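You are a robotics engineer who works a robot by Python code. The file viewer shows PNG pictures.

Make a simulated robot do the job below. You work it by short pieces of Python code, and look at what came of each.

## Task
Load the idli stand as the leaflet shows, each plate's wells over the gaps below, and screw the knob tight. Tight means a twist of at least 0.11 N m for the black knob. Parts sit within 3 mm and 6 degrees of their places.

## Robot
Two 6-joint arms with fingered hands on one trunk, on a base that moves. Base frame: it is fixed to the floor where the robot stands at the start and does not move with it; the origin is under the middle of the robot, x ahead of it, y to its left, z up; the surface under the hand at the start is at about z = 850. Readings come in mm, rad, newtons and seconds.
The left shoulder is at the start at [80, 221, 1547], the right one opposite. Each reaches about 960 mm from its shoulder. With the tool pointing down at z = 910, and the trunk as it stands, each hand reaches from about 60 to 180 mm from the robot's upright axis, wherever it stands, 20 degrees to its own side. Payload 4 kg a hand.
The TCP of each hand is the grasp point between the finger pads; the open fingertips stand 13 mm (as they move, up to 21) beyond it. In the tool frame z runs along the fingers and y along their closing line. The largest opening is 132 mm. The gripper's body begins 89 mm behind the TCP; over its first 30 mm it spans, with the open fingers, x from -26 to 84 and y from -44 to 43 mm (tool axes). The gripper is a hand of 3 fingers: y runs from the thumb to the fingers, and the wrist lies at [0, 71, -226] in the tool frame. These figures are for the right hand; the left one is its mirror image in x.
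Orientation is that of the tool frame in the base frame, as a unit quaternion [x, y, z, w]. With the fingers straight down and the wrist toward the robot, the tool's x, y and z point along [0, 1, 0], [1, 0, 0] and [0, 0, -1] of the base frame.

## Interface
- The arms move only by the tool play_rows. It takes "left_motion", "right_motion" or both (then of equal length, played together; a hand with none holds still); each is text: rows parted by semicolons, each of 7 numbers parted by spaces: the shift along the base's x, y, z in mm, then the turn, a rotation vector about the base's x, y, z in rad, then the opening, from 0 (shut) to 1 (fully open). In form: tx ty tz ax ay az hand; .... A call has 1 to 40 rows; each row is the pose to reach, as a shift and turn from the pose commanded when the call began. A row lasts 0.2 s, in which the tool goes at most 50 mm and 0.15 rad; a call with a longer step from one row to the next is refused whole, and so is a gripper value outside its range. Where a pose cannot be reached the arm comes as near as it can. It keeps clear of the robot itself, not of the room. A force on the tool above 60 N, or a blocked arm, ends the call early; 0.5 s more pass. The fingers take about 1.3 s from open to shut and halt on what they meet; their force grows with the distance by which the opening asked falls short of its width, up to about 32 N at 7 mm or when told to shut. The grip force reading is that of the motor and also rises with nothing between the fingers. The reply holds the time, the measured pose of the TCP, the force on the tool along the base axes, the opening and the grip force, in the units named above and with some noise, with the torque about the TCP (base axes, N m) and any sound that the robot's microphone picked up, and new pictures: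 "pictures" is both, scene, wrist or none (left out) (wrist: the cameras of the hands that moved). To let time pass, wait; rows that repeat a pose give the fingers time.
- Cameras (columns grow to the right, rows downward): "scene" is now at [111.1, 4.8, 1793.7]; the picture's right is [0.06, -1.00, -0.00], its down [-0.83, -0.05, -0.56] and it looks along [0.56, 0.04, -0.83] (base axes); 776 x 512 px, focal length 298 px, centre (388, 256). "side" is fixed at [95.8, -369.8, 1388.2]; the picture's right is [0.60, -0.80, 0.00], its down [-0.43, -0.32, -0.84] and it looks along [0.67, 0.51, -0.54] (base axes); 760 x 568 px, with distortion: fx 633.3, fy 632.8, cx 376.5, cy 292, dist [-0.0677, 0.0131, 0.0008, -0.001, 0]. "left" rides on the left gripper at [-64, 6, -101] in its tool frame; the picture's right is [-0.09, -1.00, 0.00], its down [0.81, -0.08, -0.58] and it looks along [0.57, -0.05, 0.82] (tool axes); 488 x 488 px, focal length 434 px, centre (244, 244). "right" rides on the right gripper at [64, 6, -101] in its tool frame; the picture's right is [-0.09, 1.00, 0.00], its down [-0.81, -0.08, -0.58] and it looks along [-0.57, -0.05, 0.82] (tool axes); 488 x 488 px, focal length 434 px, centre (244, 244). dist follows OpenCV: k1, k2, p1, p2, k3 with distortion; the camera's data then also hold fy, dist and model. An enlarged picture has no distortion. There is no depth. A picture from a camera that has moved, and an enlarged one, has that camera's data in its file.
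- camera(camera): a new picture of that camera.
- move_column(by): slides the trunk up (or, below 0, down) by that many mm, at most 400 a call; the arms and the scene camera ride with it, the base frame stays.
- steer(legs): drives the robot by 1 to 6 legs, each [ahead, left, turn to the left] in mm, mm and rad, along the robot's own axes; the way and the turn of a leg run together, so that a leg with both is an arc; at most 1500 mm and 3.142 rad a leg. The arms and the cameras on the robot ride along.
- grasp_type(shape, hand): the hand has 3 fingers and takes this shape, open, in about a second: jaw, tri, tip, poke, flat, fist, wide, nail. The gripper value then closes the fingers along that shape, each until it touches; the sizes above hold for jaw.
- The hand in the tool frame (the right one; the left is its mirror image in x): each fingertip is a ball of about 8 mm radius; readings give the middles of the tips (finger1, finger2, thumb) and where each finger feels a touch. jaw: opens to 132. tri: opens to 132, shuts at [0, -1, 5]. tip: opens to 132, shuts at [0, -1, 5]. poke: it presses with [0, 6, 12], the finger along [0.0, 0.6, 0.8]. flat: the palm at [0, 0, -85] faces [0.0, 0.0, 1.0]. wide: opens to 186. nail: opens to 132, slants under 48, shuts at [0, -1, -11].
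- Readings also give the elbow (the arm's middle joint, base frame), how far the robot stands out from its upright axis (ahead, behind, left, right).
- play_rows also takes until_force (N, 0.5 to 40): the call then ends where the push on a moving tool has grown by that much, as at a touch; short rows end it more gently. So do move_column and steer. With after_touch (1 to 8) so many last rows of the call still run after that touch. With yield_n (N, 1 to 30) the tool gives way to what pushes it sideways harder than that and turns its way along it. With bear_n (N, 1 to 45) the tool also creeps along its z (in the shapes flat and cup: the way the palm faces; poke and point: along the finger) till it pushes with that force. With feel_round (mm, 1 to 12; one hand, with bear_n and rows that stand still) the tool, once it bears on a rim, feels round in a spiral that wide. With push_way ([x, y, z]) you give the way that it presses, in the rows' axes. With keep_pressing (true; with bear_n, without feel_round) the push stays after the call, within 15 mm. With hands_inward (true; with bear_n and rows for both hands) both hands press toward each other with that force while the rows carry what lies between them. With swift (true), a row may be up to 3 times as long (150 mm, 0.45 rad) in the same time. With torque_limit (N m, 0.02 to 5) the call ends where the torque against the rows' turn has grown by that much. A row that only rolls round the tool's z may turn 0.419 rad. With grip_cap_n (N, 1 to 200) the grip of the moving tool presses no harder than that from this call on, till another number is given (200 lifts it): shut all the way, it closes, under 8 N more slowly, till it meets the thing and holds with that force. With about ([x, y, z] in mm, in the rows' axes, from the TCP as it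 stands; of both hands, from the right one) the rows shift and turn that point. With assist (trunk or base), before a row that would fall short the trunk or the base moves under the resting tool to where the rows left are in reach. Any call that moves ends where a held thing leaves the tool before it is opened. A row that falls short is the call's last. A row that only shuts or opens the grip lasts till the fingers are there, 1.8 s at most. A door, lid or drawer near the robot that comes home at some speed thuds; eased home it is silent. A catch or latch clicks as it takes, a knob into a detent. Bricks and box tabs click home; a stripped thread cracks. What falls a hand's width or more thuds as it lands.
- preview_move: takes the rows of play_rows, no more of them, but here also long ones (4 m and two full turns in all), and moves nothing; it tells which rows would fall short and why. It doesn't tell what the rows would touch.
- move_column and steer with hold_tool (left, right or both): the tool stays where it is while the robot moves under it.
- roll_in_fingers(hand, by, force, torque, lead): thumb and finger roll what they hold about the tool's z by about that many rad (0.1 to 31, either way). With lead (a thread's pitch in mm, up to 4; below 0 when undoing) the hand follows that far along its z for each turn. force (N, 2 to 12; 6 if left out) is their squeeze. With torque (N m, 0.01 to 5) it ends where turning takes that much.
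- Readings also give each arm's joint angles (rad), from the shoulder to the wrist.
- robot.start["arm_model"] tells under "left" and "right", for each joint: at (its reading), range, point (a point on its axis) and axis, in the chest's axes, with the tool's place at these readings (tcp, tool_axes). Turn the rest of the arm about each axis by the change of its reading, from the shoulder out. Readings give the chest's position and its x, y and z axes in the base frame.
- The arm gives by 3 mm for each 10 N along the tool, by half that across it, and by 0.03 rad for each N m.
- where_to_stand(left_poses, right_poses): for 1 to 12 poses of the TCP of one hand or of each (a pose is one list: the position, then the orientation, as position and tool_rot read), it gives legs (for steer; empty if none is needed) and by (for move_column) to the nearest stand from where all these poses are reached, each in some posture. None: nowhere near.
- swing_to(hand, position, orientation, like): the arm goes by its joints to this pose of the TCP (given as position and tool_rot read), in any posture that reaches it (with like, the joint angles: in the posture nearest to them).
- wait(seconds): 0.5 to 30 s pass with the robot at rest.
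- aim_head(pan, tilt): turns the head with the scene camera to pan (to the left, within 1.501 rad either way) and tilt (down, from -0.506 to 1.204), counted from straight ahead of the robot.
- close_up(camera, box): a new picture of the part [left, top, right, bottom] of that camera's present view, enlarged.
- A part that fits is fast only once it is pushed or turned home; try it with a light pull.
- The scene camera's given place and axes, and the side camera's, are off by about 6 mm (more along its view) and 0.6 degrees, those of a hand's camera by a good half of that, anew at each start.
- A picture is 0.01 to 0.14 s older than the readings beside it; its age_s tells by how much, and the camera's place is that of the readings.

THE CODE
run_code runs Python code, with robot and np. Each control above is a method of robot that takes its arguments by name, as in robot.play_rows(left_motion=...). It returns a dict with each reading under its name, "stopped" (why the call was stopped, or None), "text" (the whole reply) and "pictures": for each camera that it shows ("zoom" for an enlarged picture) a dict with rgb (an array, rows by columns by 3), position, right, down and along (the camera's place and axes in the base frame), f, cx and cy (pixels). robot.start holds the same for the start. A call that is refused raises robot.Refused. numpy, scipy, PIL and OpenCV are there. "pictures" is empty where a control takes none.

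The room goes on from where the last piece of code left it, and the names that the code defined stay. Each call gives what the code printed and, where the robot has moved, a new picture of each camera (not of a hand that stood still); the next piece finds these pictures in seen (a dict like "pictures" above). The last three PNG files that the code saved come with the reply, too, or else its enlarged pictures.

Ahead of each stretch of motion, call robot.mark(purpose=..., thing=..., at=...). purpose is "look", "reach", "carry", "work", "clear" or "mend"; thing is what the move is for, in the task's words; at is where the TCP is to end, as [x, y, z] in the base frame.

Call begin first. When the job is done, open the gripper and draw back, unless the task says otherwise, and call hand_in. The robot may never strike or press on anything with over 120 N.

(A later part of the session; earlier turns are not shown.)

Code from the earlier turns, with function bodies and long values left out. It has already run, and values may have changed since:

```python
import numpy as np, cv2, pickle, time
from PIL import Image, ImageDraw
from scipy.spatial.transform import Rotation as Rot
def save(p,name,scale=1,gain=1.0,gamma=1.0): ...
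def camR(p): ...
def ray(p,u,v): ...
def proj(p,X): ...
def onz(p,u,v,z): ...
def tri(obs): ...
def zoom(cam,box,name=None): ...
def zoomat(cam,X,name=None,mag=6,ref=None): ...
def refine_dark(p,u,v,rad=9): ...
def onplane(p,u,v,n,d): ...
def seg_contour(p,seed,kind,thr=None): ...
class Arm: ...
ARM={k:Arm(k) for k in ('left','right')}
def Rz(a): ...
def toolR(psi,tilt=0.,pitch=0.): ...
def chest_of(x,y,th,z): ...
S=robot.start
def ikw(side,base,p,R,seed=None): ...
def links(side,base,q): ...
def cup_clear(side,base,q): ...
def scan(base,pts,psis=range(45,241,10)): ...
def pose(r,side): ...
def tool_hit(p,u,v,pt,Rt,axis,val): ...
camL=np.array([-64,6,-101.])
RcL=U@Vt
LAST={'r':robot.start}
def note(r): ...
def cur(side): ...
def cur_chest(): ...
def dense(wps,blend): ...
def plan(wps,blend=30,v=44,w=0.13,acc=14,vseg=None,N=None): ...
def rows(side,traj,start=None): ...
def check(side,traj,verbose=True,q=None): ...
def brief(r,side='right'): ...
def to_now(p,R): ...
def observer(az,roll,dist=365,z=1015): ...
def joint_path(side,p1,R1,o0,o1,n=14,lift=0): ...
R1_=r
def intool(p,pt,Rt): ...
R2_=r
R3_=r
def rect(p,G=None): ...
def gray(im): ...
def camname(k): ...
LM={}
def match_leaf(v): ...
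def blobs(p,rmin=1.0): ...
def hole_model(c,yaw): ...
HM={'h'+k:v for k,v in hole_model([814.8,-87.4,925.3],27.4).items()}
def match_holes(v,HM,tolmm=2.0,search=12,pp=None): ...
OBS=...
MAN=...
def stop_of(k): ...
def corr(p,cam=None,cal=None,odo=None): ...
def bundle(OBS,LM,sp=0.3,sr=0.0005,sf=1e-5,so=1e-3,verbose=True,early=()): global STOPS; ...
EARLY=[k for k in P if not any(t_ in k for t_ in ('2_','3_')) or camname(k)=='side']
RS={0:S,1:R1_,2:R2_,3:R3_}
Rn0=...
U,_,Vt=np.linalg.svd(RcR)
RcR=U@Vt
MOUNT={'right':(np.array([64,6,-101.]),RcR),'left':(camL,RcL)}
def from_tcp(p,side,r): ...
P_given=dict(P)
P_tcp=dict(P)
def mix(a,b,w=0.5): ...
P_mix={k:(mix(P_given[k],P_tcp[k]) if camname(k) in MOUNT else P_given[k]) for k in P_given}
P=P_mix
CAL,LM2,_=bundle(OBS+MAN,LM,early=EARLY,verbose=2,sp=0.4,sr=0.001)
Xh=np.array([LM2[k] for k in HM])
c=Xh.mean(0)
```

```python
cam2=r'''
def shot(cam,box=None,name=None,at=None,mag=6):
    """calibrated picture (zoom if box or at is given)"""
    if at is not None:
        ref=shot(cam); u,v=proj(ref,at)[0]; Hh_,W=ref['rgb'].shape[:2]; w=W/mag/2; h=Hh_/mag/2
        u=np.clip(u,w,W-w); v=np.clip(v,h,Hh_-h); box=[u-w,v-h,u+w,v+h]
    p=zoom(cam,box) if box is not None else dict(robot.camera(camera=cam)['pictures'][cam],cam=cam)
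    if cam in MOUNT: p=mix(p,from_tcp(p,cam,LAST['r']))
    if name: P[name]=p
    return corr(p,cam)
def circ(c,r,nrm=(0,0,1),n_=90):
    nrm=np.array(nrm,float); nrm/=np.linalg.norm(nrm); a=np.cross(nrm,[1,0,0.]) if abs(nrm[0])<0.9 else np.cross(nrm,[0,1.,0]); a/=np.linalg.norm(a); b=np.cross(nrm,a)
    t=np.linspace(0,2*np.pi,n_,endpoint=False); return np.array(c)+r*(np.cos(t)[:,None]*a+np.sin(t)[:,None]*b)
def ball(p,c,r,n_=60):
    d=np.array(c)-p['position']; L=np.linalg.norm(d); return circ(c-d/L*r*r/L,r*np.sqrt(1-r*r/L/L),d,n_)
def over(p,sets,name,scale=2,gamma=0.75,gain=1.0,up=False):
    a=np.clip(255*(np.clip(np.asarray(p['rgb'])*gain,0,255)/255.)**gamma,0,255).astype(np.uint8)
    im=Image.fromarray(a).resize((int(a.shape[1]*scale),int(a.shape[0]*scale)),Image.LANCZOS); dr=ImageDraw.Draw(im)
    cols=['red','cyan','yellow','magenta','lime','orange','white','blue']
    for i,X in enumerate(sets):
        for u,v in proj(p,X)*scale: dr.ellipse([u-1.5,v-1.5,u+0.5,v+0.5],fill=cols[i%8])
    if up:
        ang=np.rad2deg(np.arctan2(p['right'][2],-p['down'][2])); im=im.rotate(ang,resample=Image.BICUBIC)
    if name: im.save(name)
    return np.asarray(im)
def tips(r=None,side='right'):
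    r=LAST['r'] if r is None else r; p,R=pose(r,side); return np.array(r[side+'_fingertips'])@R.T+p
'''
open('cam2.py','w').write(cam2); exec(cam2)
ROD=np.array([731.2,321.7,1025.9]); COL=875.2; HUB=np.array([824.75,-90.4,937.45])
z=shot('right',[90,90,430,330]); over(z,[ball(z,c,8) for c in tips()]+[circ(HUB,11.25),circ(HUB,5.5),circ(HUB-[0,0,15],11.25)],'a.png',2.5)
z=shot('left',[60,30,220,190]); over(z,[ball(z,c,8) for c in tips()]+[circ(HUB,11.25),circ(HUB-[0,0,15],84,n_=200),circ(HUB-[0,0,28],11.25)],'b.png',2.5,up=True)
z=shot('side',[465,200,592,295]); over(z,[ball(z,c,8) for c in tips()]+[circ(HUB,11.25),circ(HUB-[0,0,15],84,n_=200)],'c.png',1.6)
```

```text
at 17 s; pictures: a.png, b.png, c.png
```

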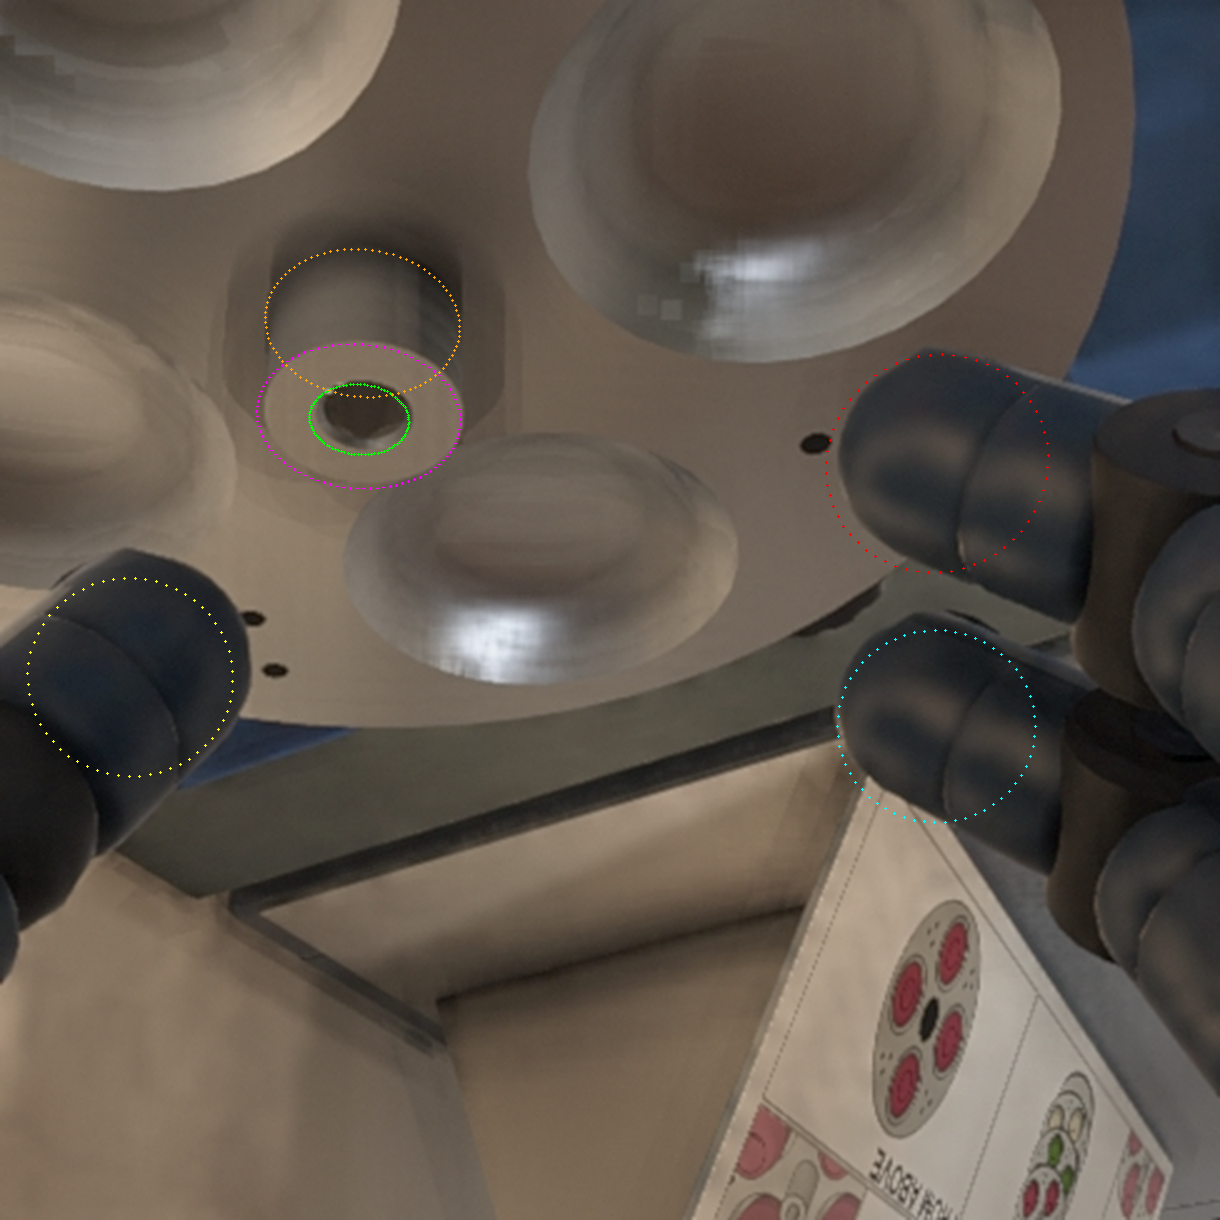

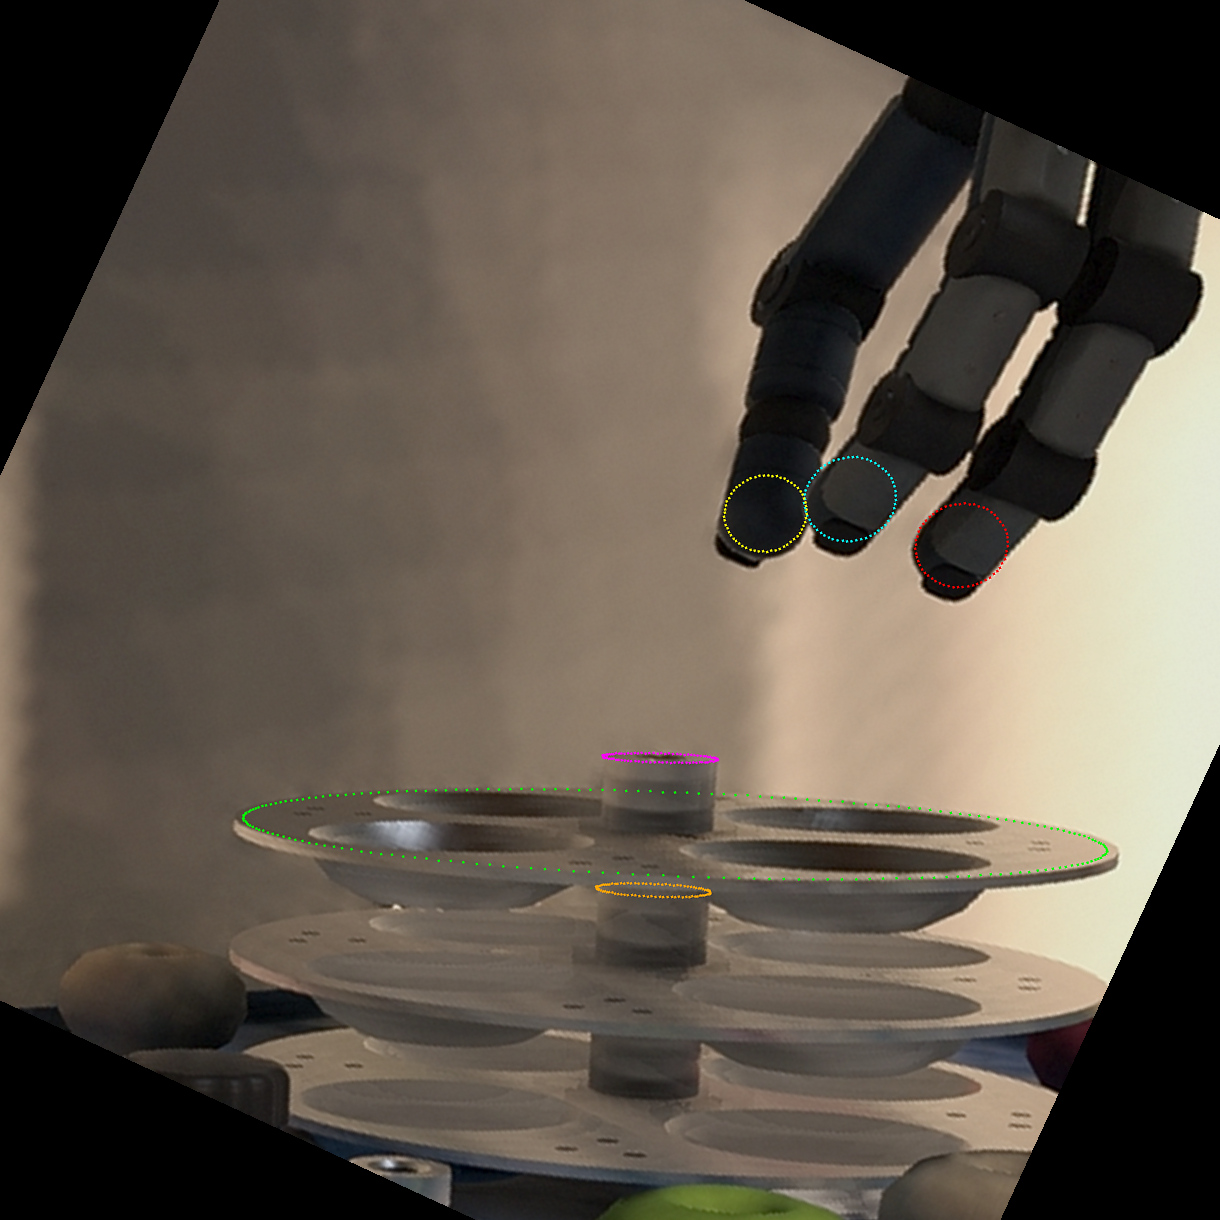

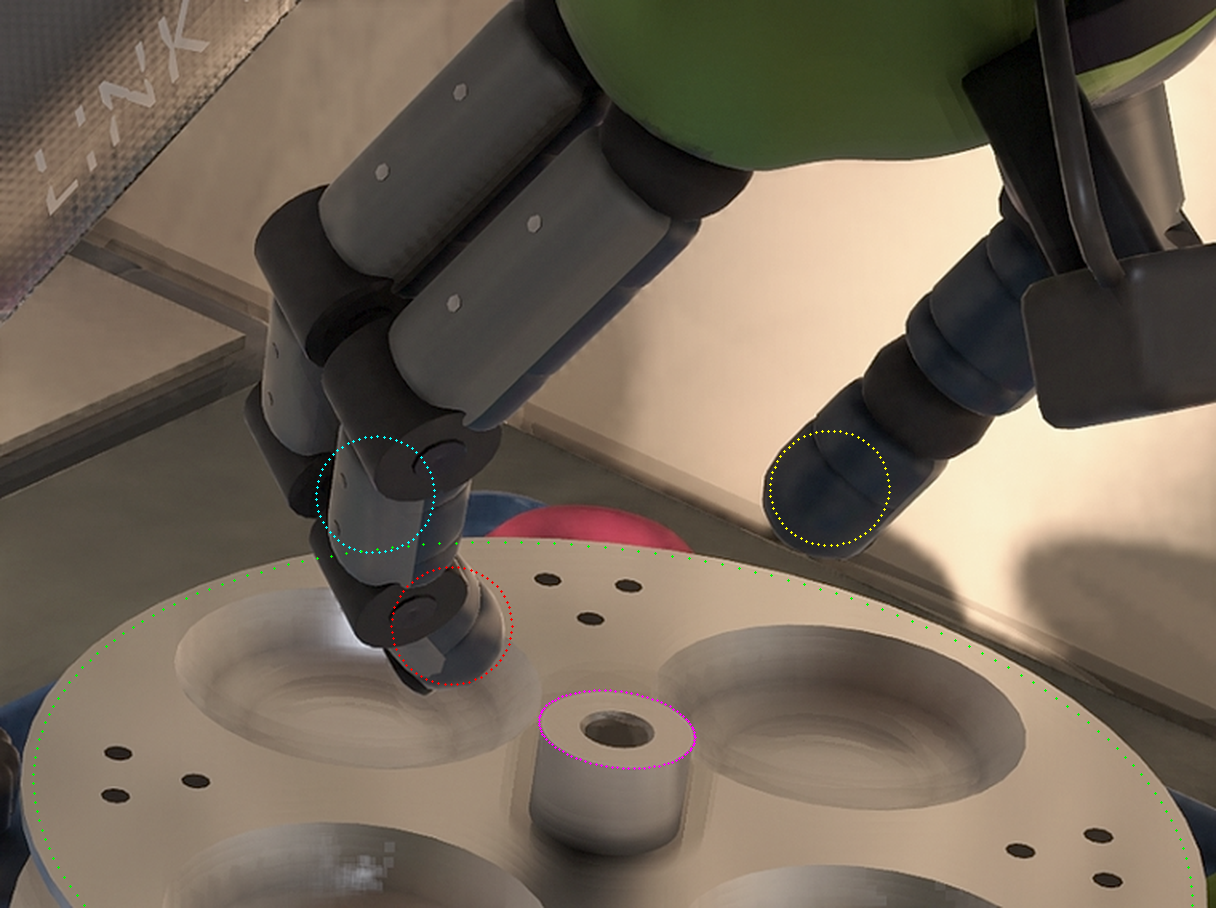

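```python
mot3=r'''
OPEN={'right':0.36}
def go(wps,blend=30,side='right',show=True,pre=None,post=None,dry=False,kw={},**pk):
    w=[(*cur(side),OPEN[side])]+list(wps); tr=(pre or [])+plan(w,blend=blend,**pk)+(post or [])
    o=check(side,tr)
    if dry: print(robot.preview_move(**{side+'_motion':rows(side,tr)})['text'].split('\n')[0]); return tr
    assert max(x[0] for x in o)<1.5,'ik'
    r=note(robot.play_rows(**{side+'_motion':rows(side,tr)},**kw)); OPEN[side]=tr[-1][2]
    brief(r,side); p,R=pose(r,side); print('   off',p-tr[-1][0],Rot.from_matrix(R@tr[-1][1].T).as_rotvec()*1000)
    return r
def grip(o,cap,n_=1,side='right',**kw):
    r=note(robot.play_rows(**{side+'_motion':'; '.join(['0 0 0 0 0 0 %.4f'%o]*n_)},grip_cap_n=cap,**kw)); OPEN[side]=o; brief(r,side); print('   tips',r[side+'_fingertips']); return r
def op(mm): return mm/131.8
'''
open('mot3.py','w').write(mot3); exec(mot3)
def grasp_pose(axis_xy,zsurf,R,y0,h,clear=0.6):
    """TCP so that the part's axis passes the pinch and the lowest nail is 'clear' over zsurf"""
    tp=np.array([[12,h+8,5],[-12,h+8,5],[0,-h-9,4]])@R.T; low=(tp[:,2]-np.array([10,10,11])).min()
    c=R@np.array([0,y0,4.7]); return np.array([axis_xy[0]-c[0],axis_xy[1]-c[1],zsurf+clear-low])
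Rg=toolR(145,-19,-6.5); G=grasp_pose(HUB,922.45,Rg,2.0,12)
print(G,(np.array([[12,17,5],[-12,17,5],[0,-18,4]])@Rg.T+G)[:,2]-922.45, 'up in tool',Rg.T@[0,0,1])
robot.mark(purpose='reach',thing='first idli plate (by its hub)',at=list(map(float,G)))
r=go([(G+[0,0,30],Rg,op(30)),(G+[0,0,19],Rg,op(28))],blend=15)
z=shot('right',[100,80,400,380],name='r4'); over(z,[ball(z,c,8) for c in tips()]+[circ(HUB,11),circ(HUB,5.5),circ(HUB-[0,0,15],11)],'a.png',2.5)
z=shot('left',at=HUB+[0,0,10],mag=5); over(z,[ball(z,c,8) for c in tips()]+[circ(HUB,11),circ(HUB-[0,0,15],86,n_=200)],'b.png',2.5,up=True)
z=shot('side',at=HUB); over(z,[ball(z,c,8) for c in tips()]+[circ(HUB,11),circ(HUB-[0,0,15],86,n_=200)],'c.png',1.6)
```

```text
[825.98 -93.03 940.06] [10.82 18.63 11.92] up in tool [-0.33  0.11 -0.94]
right 4 rows; max err 0.0 min margin 0.48 max dq 0.09 min elbow 1.76 end q [ 0.26  0.1   0.    1.76 -0.04 -1.19 -2.52]
t 18.0 stopped None | p [825.7 -93.3 959.1] F [-0.3, -0.1, -0.3] T [-0.03, 0.01, 0.0] open 27.6 grip 0.1
   off [-0.28 -0.27  0.04] [ 3.26 -3.61 -4.85]
at 18 s; pictures: scene, right, side, a.png, b.png, c.png
```

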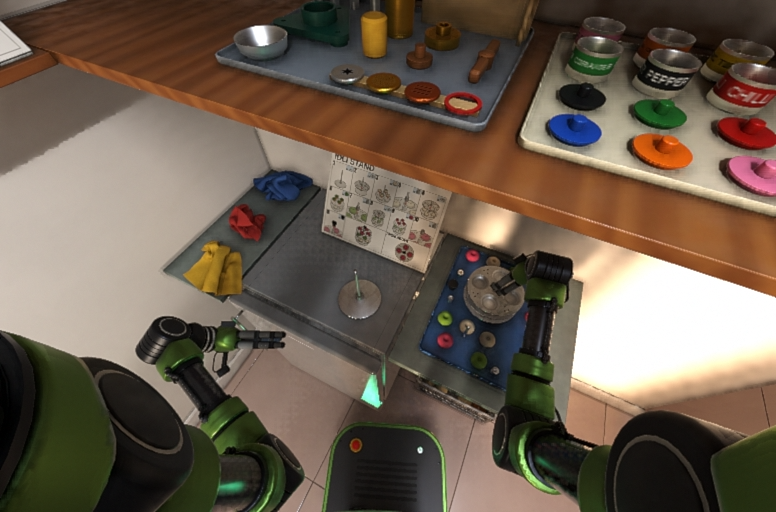

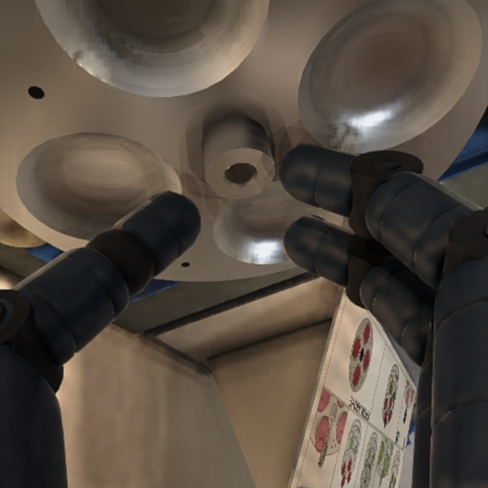

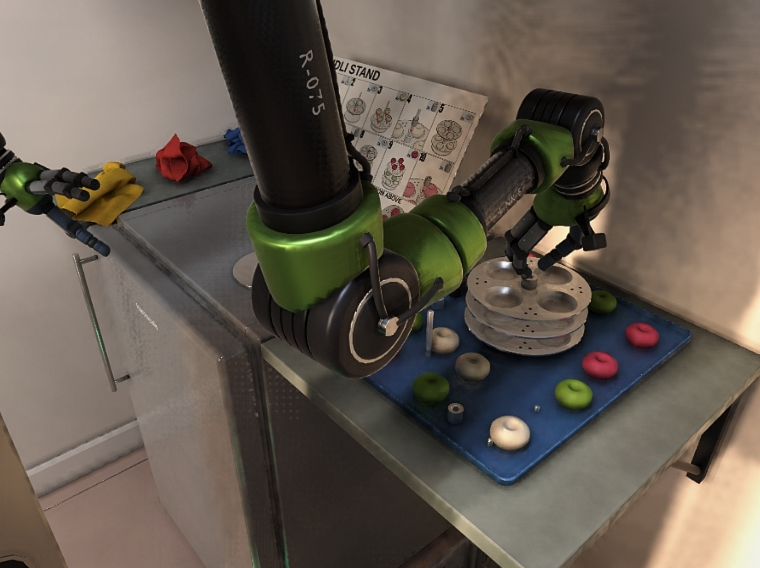

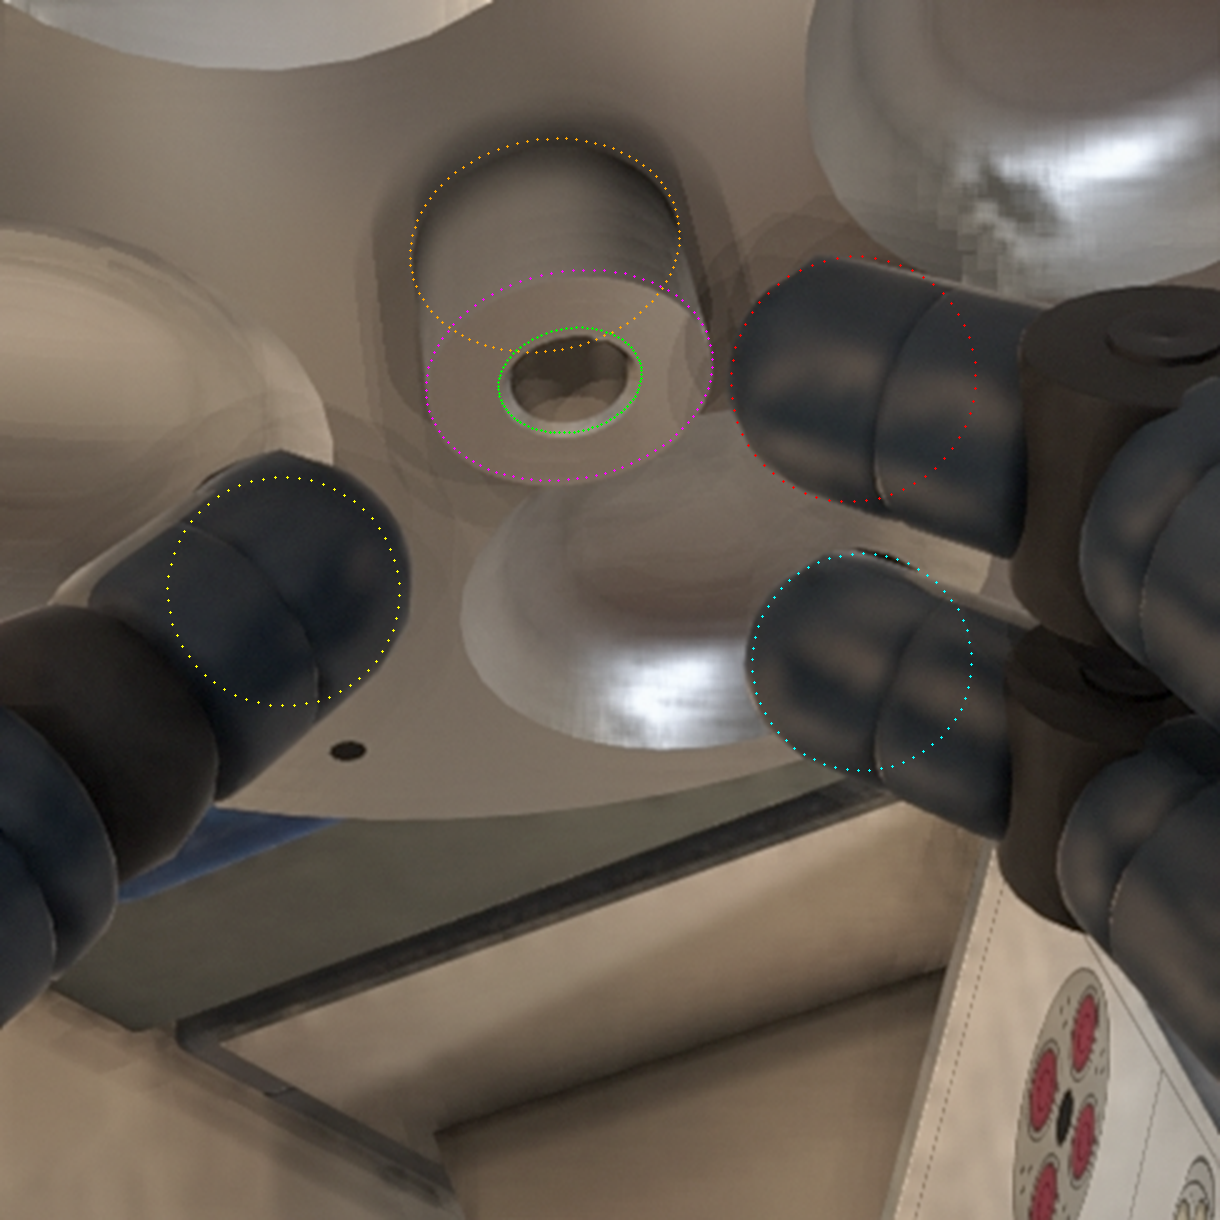

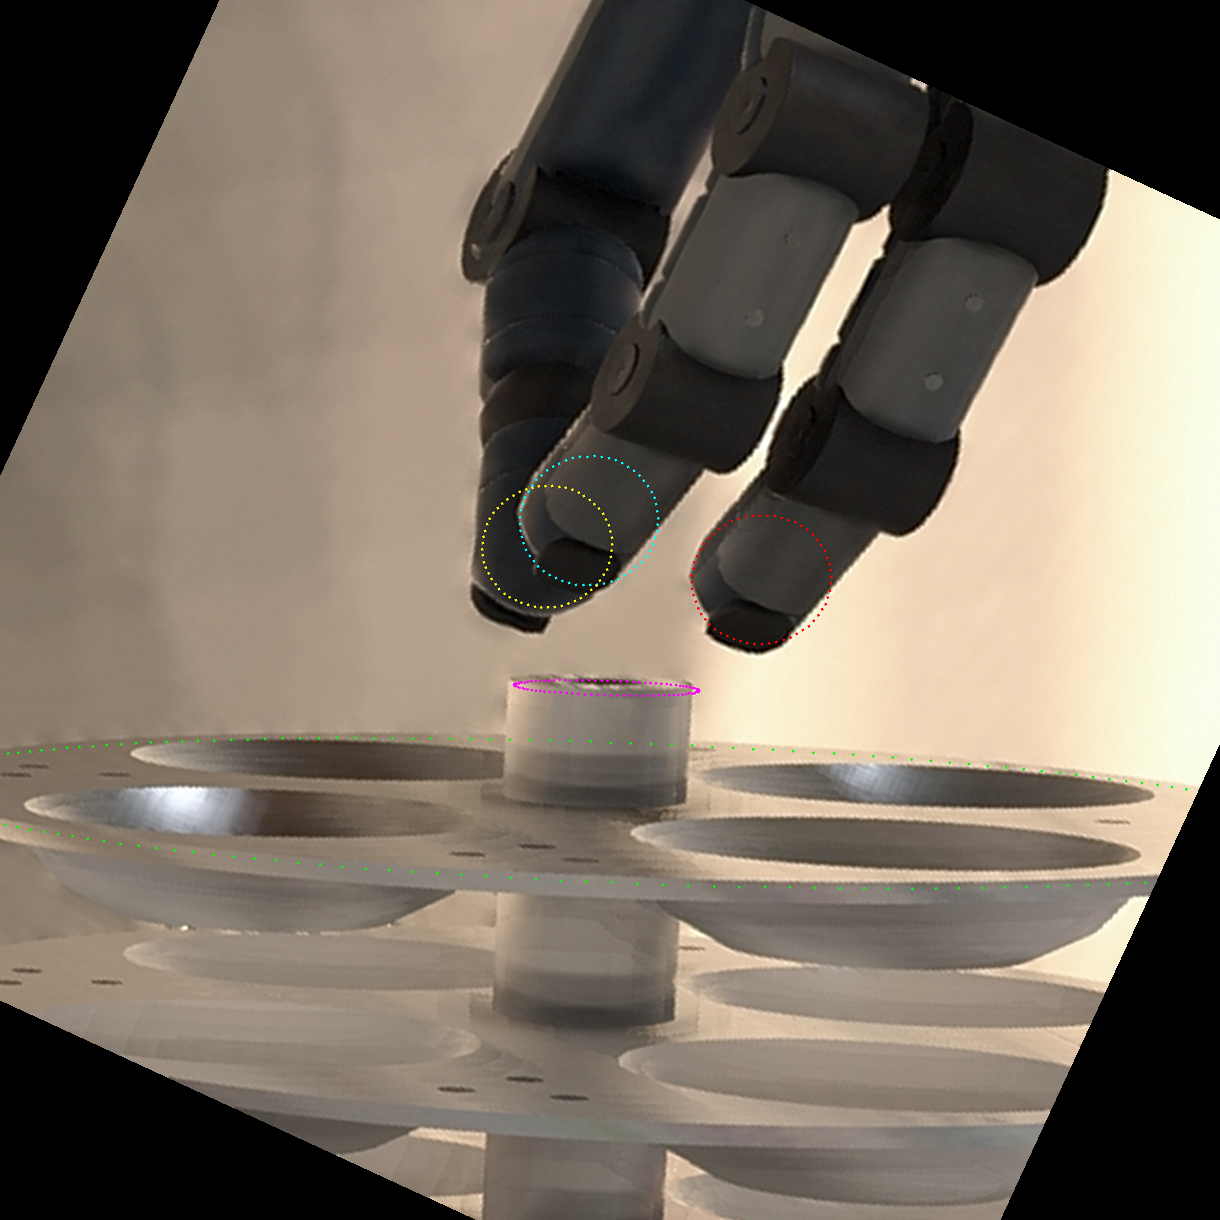

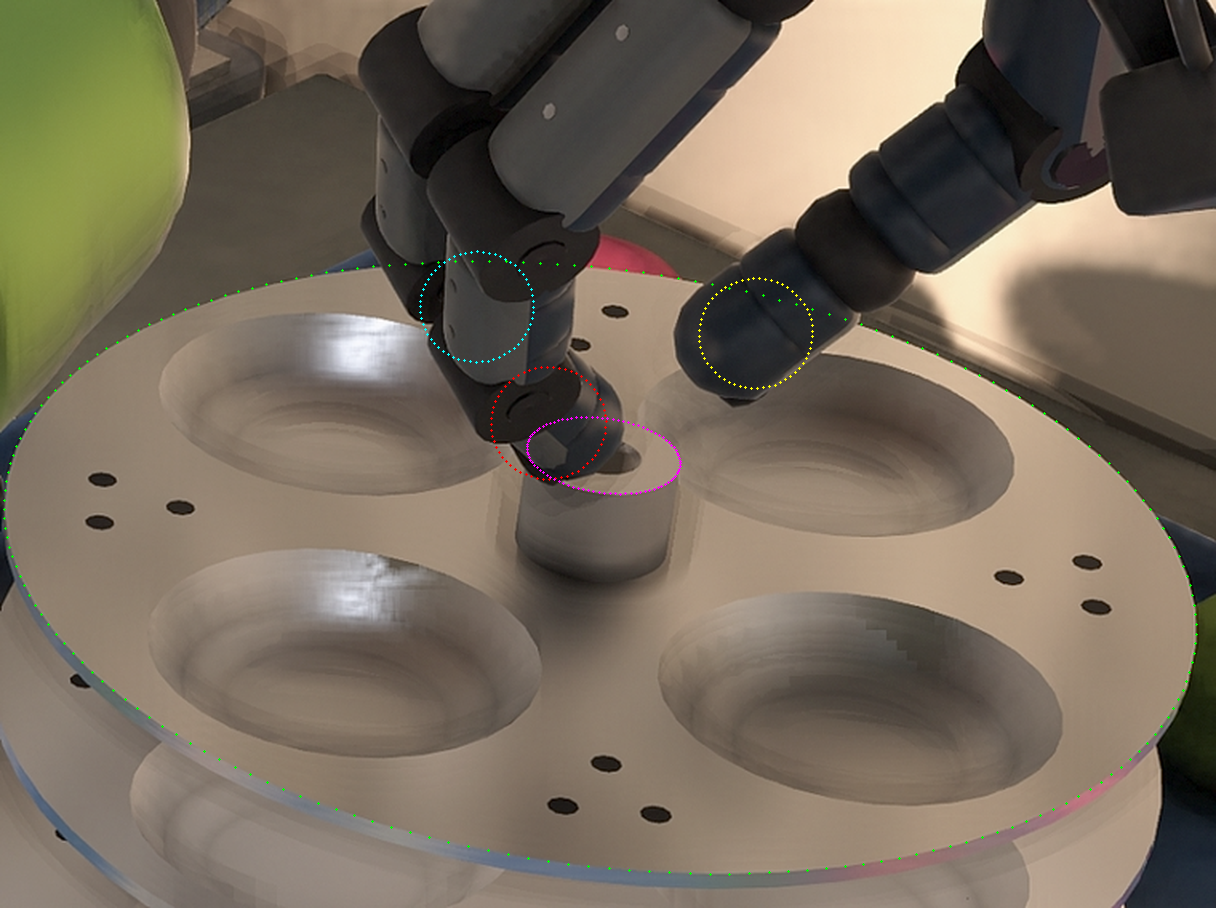

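```python
z=shot('side',at=HUB); print(z['age_s']); a1=over(z,[ball(z,c,8) for c in tips()]+[circ(HUB,11)],None,1.3)
save(a1,'a.png')
print(LAST['r']['text'])
```

```text
0.105
time_s: 18.0
left_position: [513.0, 463.1, 985.5]
left_tool_rot: [0.822, -0.008, 0.206, 0.531]
left_wrist_force: [-0.1, -0.1, -0.1]
left_torque: [0.01, 0.01, -0.03]
left_opening: 131.8
left_grip_force: 0.0
left_shape: jaw
left_fingertips: [[-11.9, 74.0, 4.7], [12.3, 73.9, 5.6], [0.2, -74.5, 4.9]]
left_joint angles: [0.901, -0.15, 0.0, 1.869, 0.597, -1.845, -2.379]
left_elbow: [256.9, 331.3, 1110.9]
right_position: [825.7, -93.3, 959.1]
right_tool_rot: [-0.461, 0.87, 0.126, 0.123]
right_wrist_force: [-0.3, -0.1, -0.3]
right_torque: [-0.03, 0.01, 0.0]
right_opening: 27.6
right_grip_force: 0.1
right_shape: tip
right_fingertips: [[11.4, 19.6, 5.2], [-11.8, 20.0, 5.6], [0.1, -20.5, 3.0]]
right_joint angles: [0.264, 0.084, 0.0, 1.772, -0.038, -1.19, -2.52]
right_elbow: [408.2, -94.8, 1117.4]
right joints allow a turn about the tool's z of: [1.396, -0.349]
trunk travel left (down, up): [-740.0, 100.0]
robot x, y, heading: [223.7, 116.4, 0.166]
stands out: [610.0, 290.0, 542.0, 404.0]
chest position: [223.6, 115.6, 1489.6]
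chest axes: [[0.9862, 0.1653, -0.0015], [-0.1653, 0.9863, -0.0002], [0.0014, 0.0004, 1.0]]
head pan, tilt: [0.063, 0.976]
stops so far: 1
at 18 s; pictures: a.png
```

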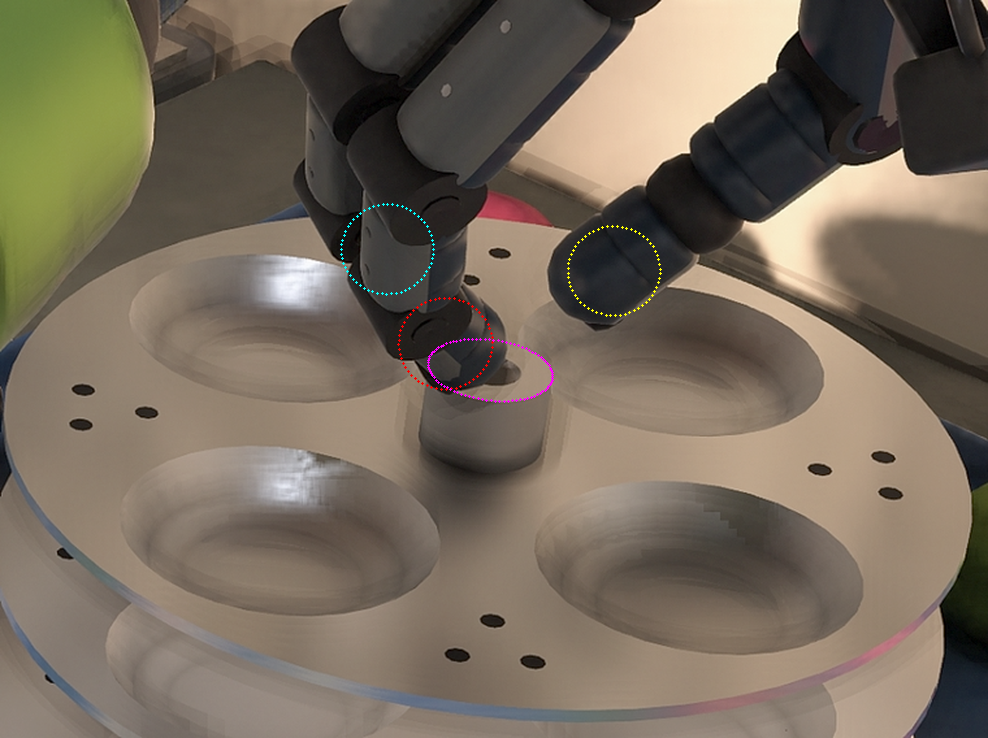

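```python
r=go([(G,Rg,op(28))],v=8,acc=4,kw=dict(until_force=2.5))
print(r['right_fingertips'])
if r['stopped'] is None:
    r=grip(0,18)
    print(r['text'])
z=shot('right',[100,80,400,380]); over(z,[ball(z,c,8) for c in tips()]+[circ(HUB,11),circ(HUB,5.5),circ(HUB-[0,0,15],11)],'a.png',2)
z=shot('left',at=HUB+[0,0,0],mag=4); over(z,[ball(z,c,8) for c in tips()]+[circ(HUB,11),circ(HUB-[0,0,15],86,n_=200)],'b.png',2.5,up=True)
z=shot('side',at=HUB-[0,0,15],mag=5); over(z,[ball(z,c,8) for c in tips()]+[circ(HUB,11),circ(HUB-[0,0,15],86,n_=200)],'c.png',1.6)
```

```text
right 4 rows; max err 0.0 min margin 0.48 max dq 0.03 min elbow 1.70 end q [ 0.26  0.09  0.    1.7  -0.04 -1.13 -2.52]
t 20.1 stopped stopped in row 4 (right hand): the force on the tool changed by as much as was asked; the commanded pose now lies on the row's line, as far along as the tool got | p [826.2 -91.6 939.9] F [0.3, -0.1, 0.9] T [-0.01, -0.05, 0.0] open 26.9 grip 0.2
    right_touch: [-, -, [5.3, -26.1, 15.7]]
   off [ 0.22  1.43 -0.16] [-1.6   4.34  0.8 ]
[[12.7, 22.1, 5.0], [-12.1, 21.8, 5.5], [0.1, -24.6, 5.2]]
at 20 s; pictures: scene, right, side, a.png, b.png, c.png
```

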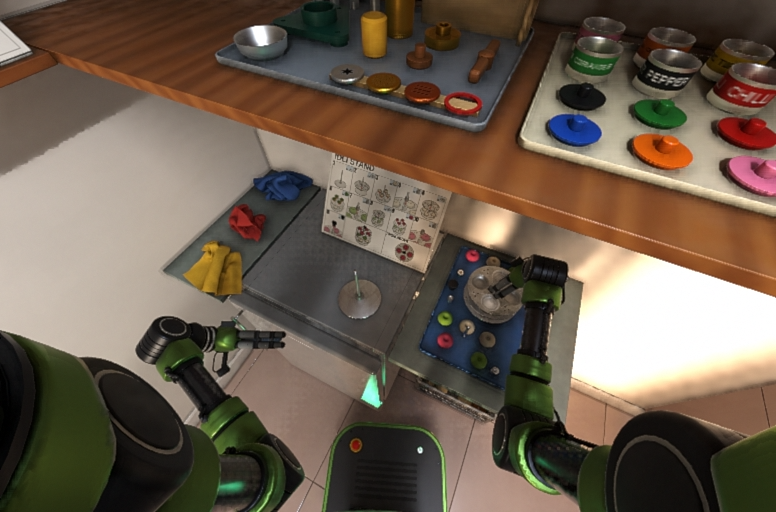

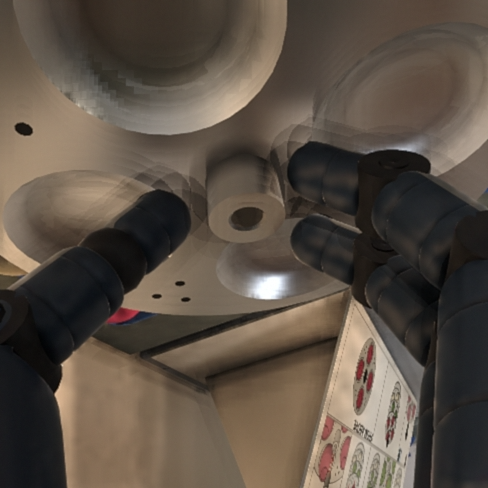

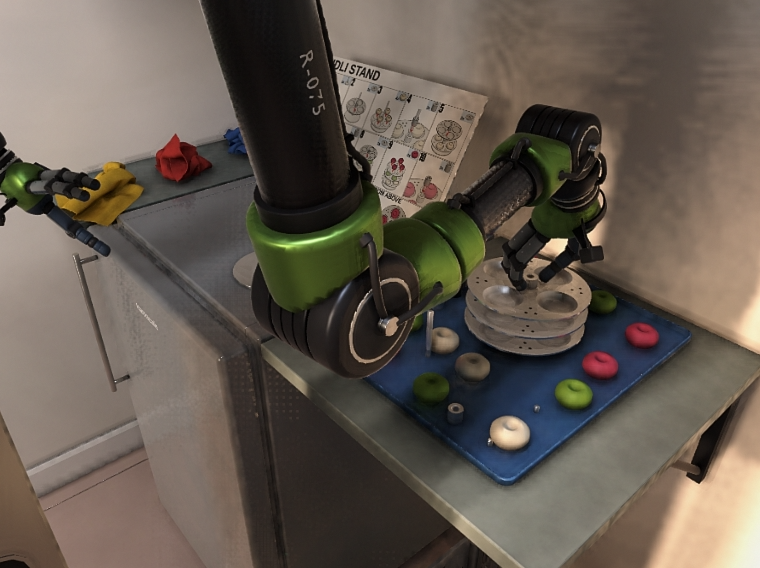

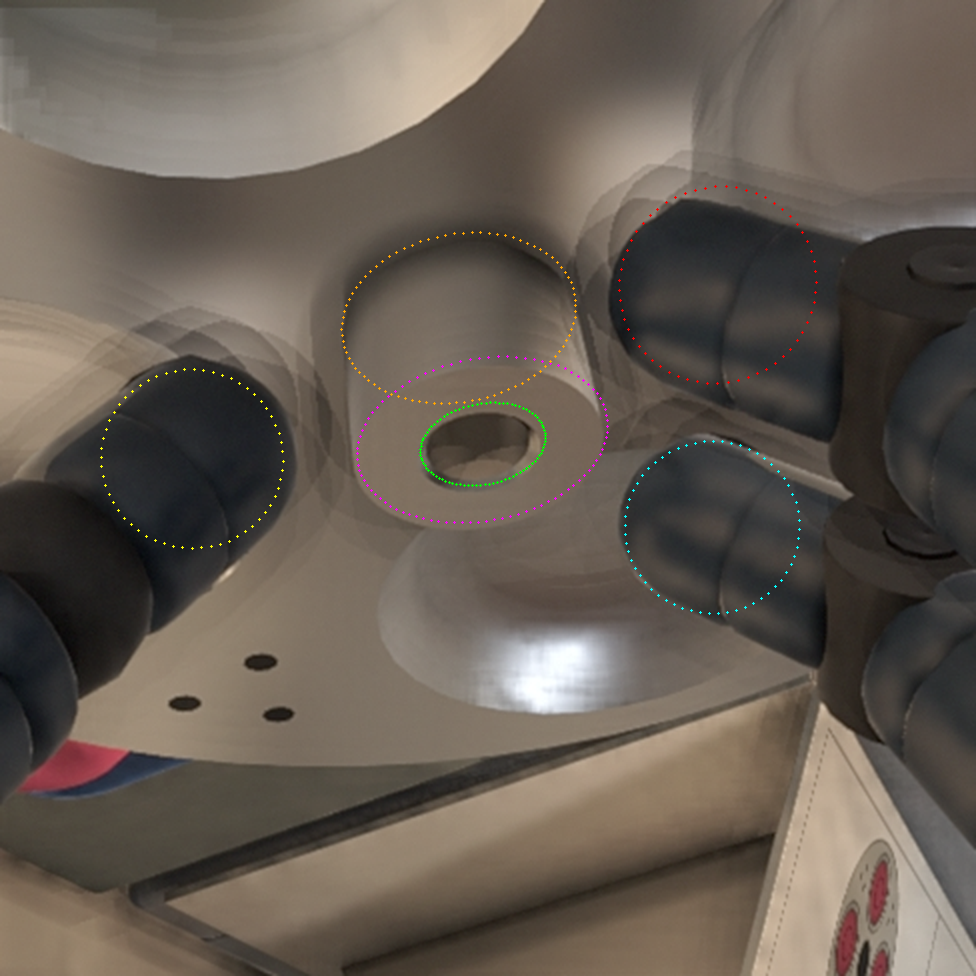

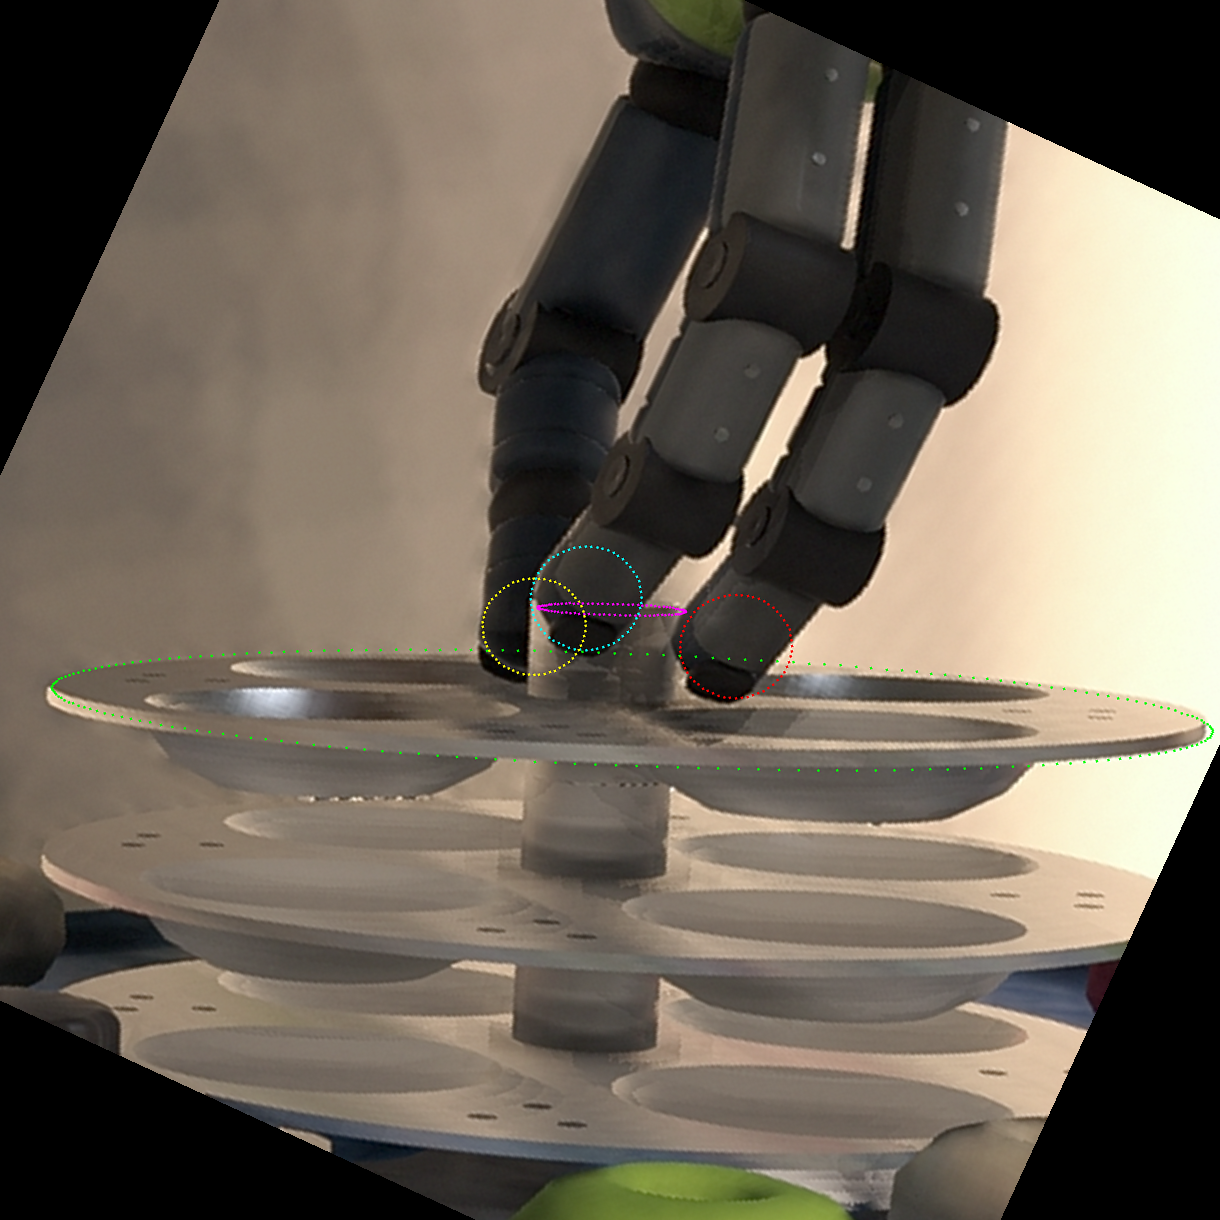

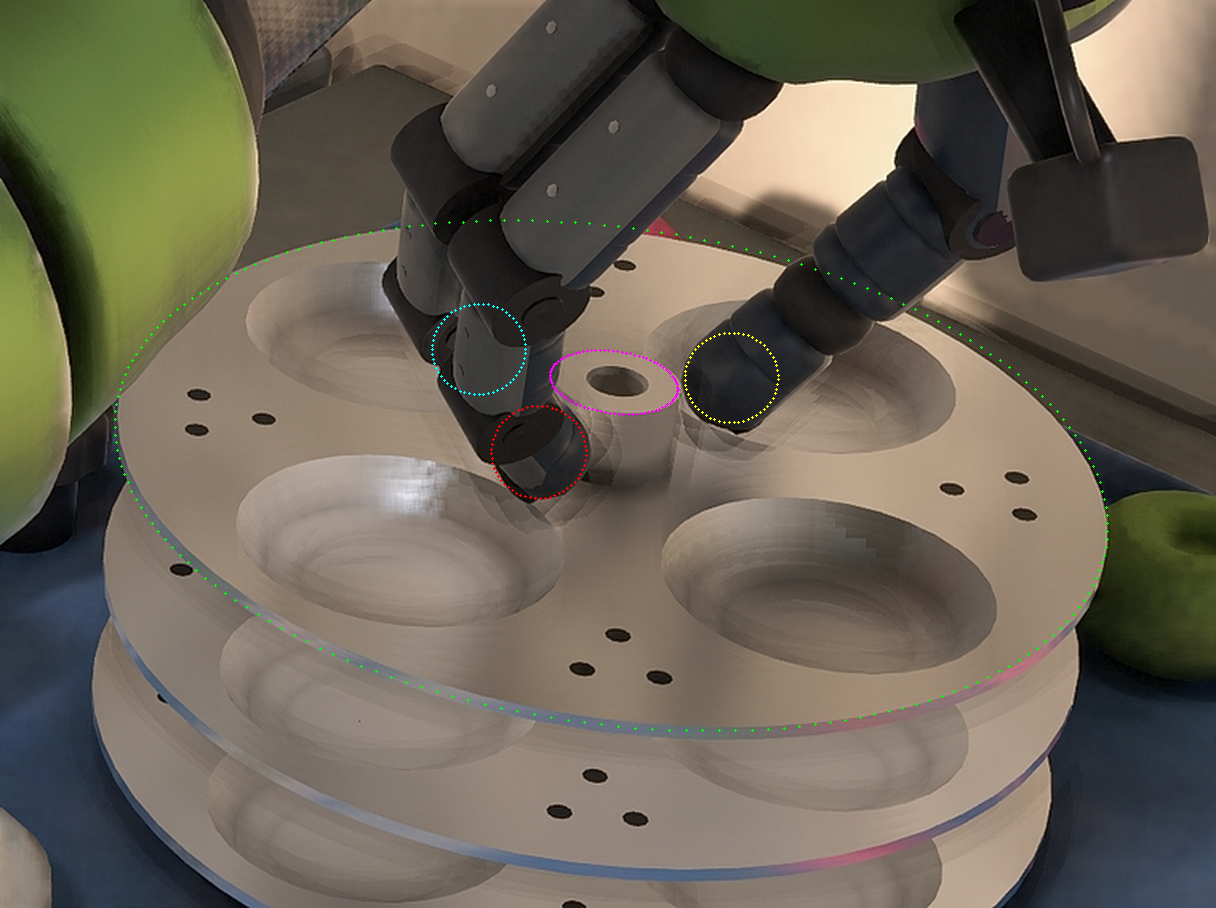

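```python
r=note(robot.play_rows(right_motion='-0.2 -0.8 1.2 0 0 0 %.4f; -0.2 -0.8 1.2 0 0 0 0'%op(28),grip_cap_n=7)); OPEN['right']=0; brief(r); print(r['right_fingertips'])
z=shot('right',[100,80,400,380]); over(z,[ball(z,c,8) for c in tips()]+[circ(HUB,11),circ(HUB,5.5),circ(HUB-[0,0,15],11)],'a.png',2)
z=shot('left',at=HUB+[0,0,0],mag=4); over(z,[ball(z,c,8) for c in tips()]+[circ(HUB,11),circ(HUB-[0,0,15],86,n_=200)],'b.png',2.5,up=True)
z=shot('side',at=HUB-[0,0,15],mag=5); over(z,[ball(z,c,8) for c in tips()]+[circ(HUB,11),circ(HUB-[0,0,15],86,n_=200)],'c.png',1.6)
```

```text
t 21.6 stopped None | p [824.1 -92.1 941.3] F [0.1, 0.5, 0.4] T [0.0, -0.02, 0.0] open 18.3 grip 4.7
    right_touch: [[8.3, 8.1, 4.2], [-6.0, 9.1, 4.5], [-0.7, -10.1, 4.4]]
[[12.0, 13.9, 4.9], [-12.2, 12.7, 3.9], [0.8, -18.4, 2.8]]
at 22 s; pictures: scene, right, side, a.png, b.png, c.png
```

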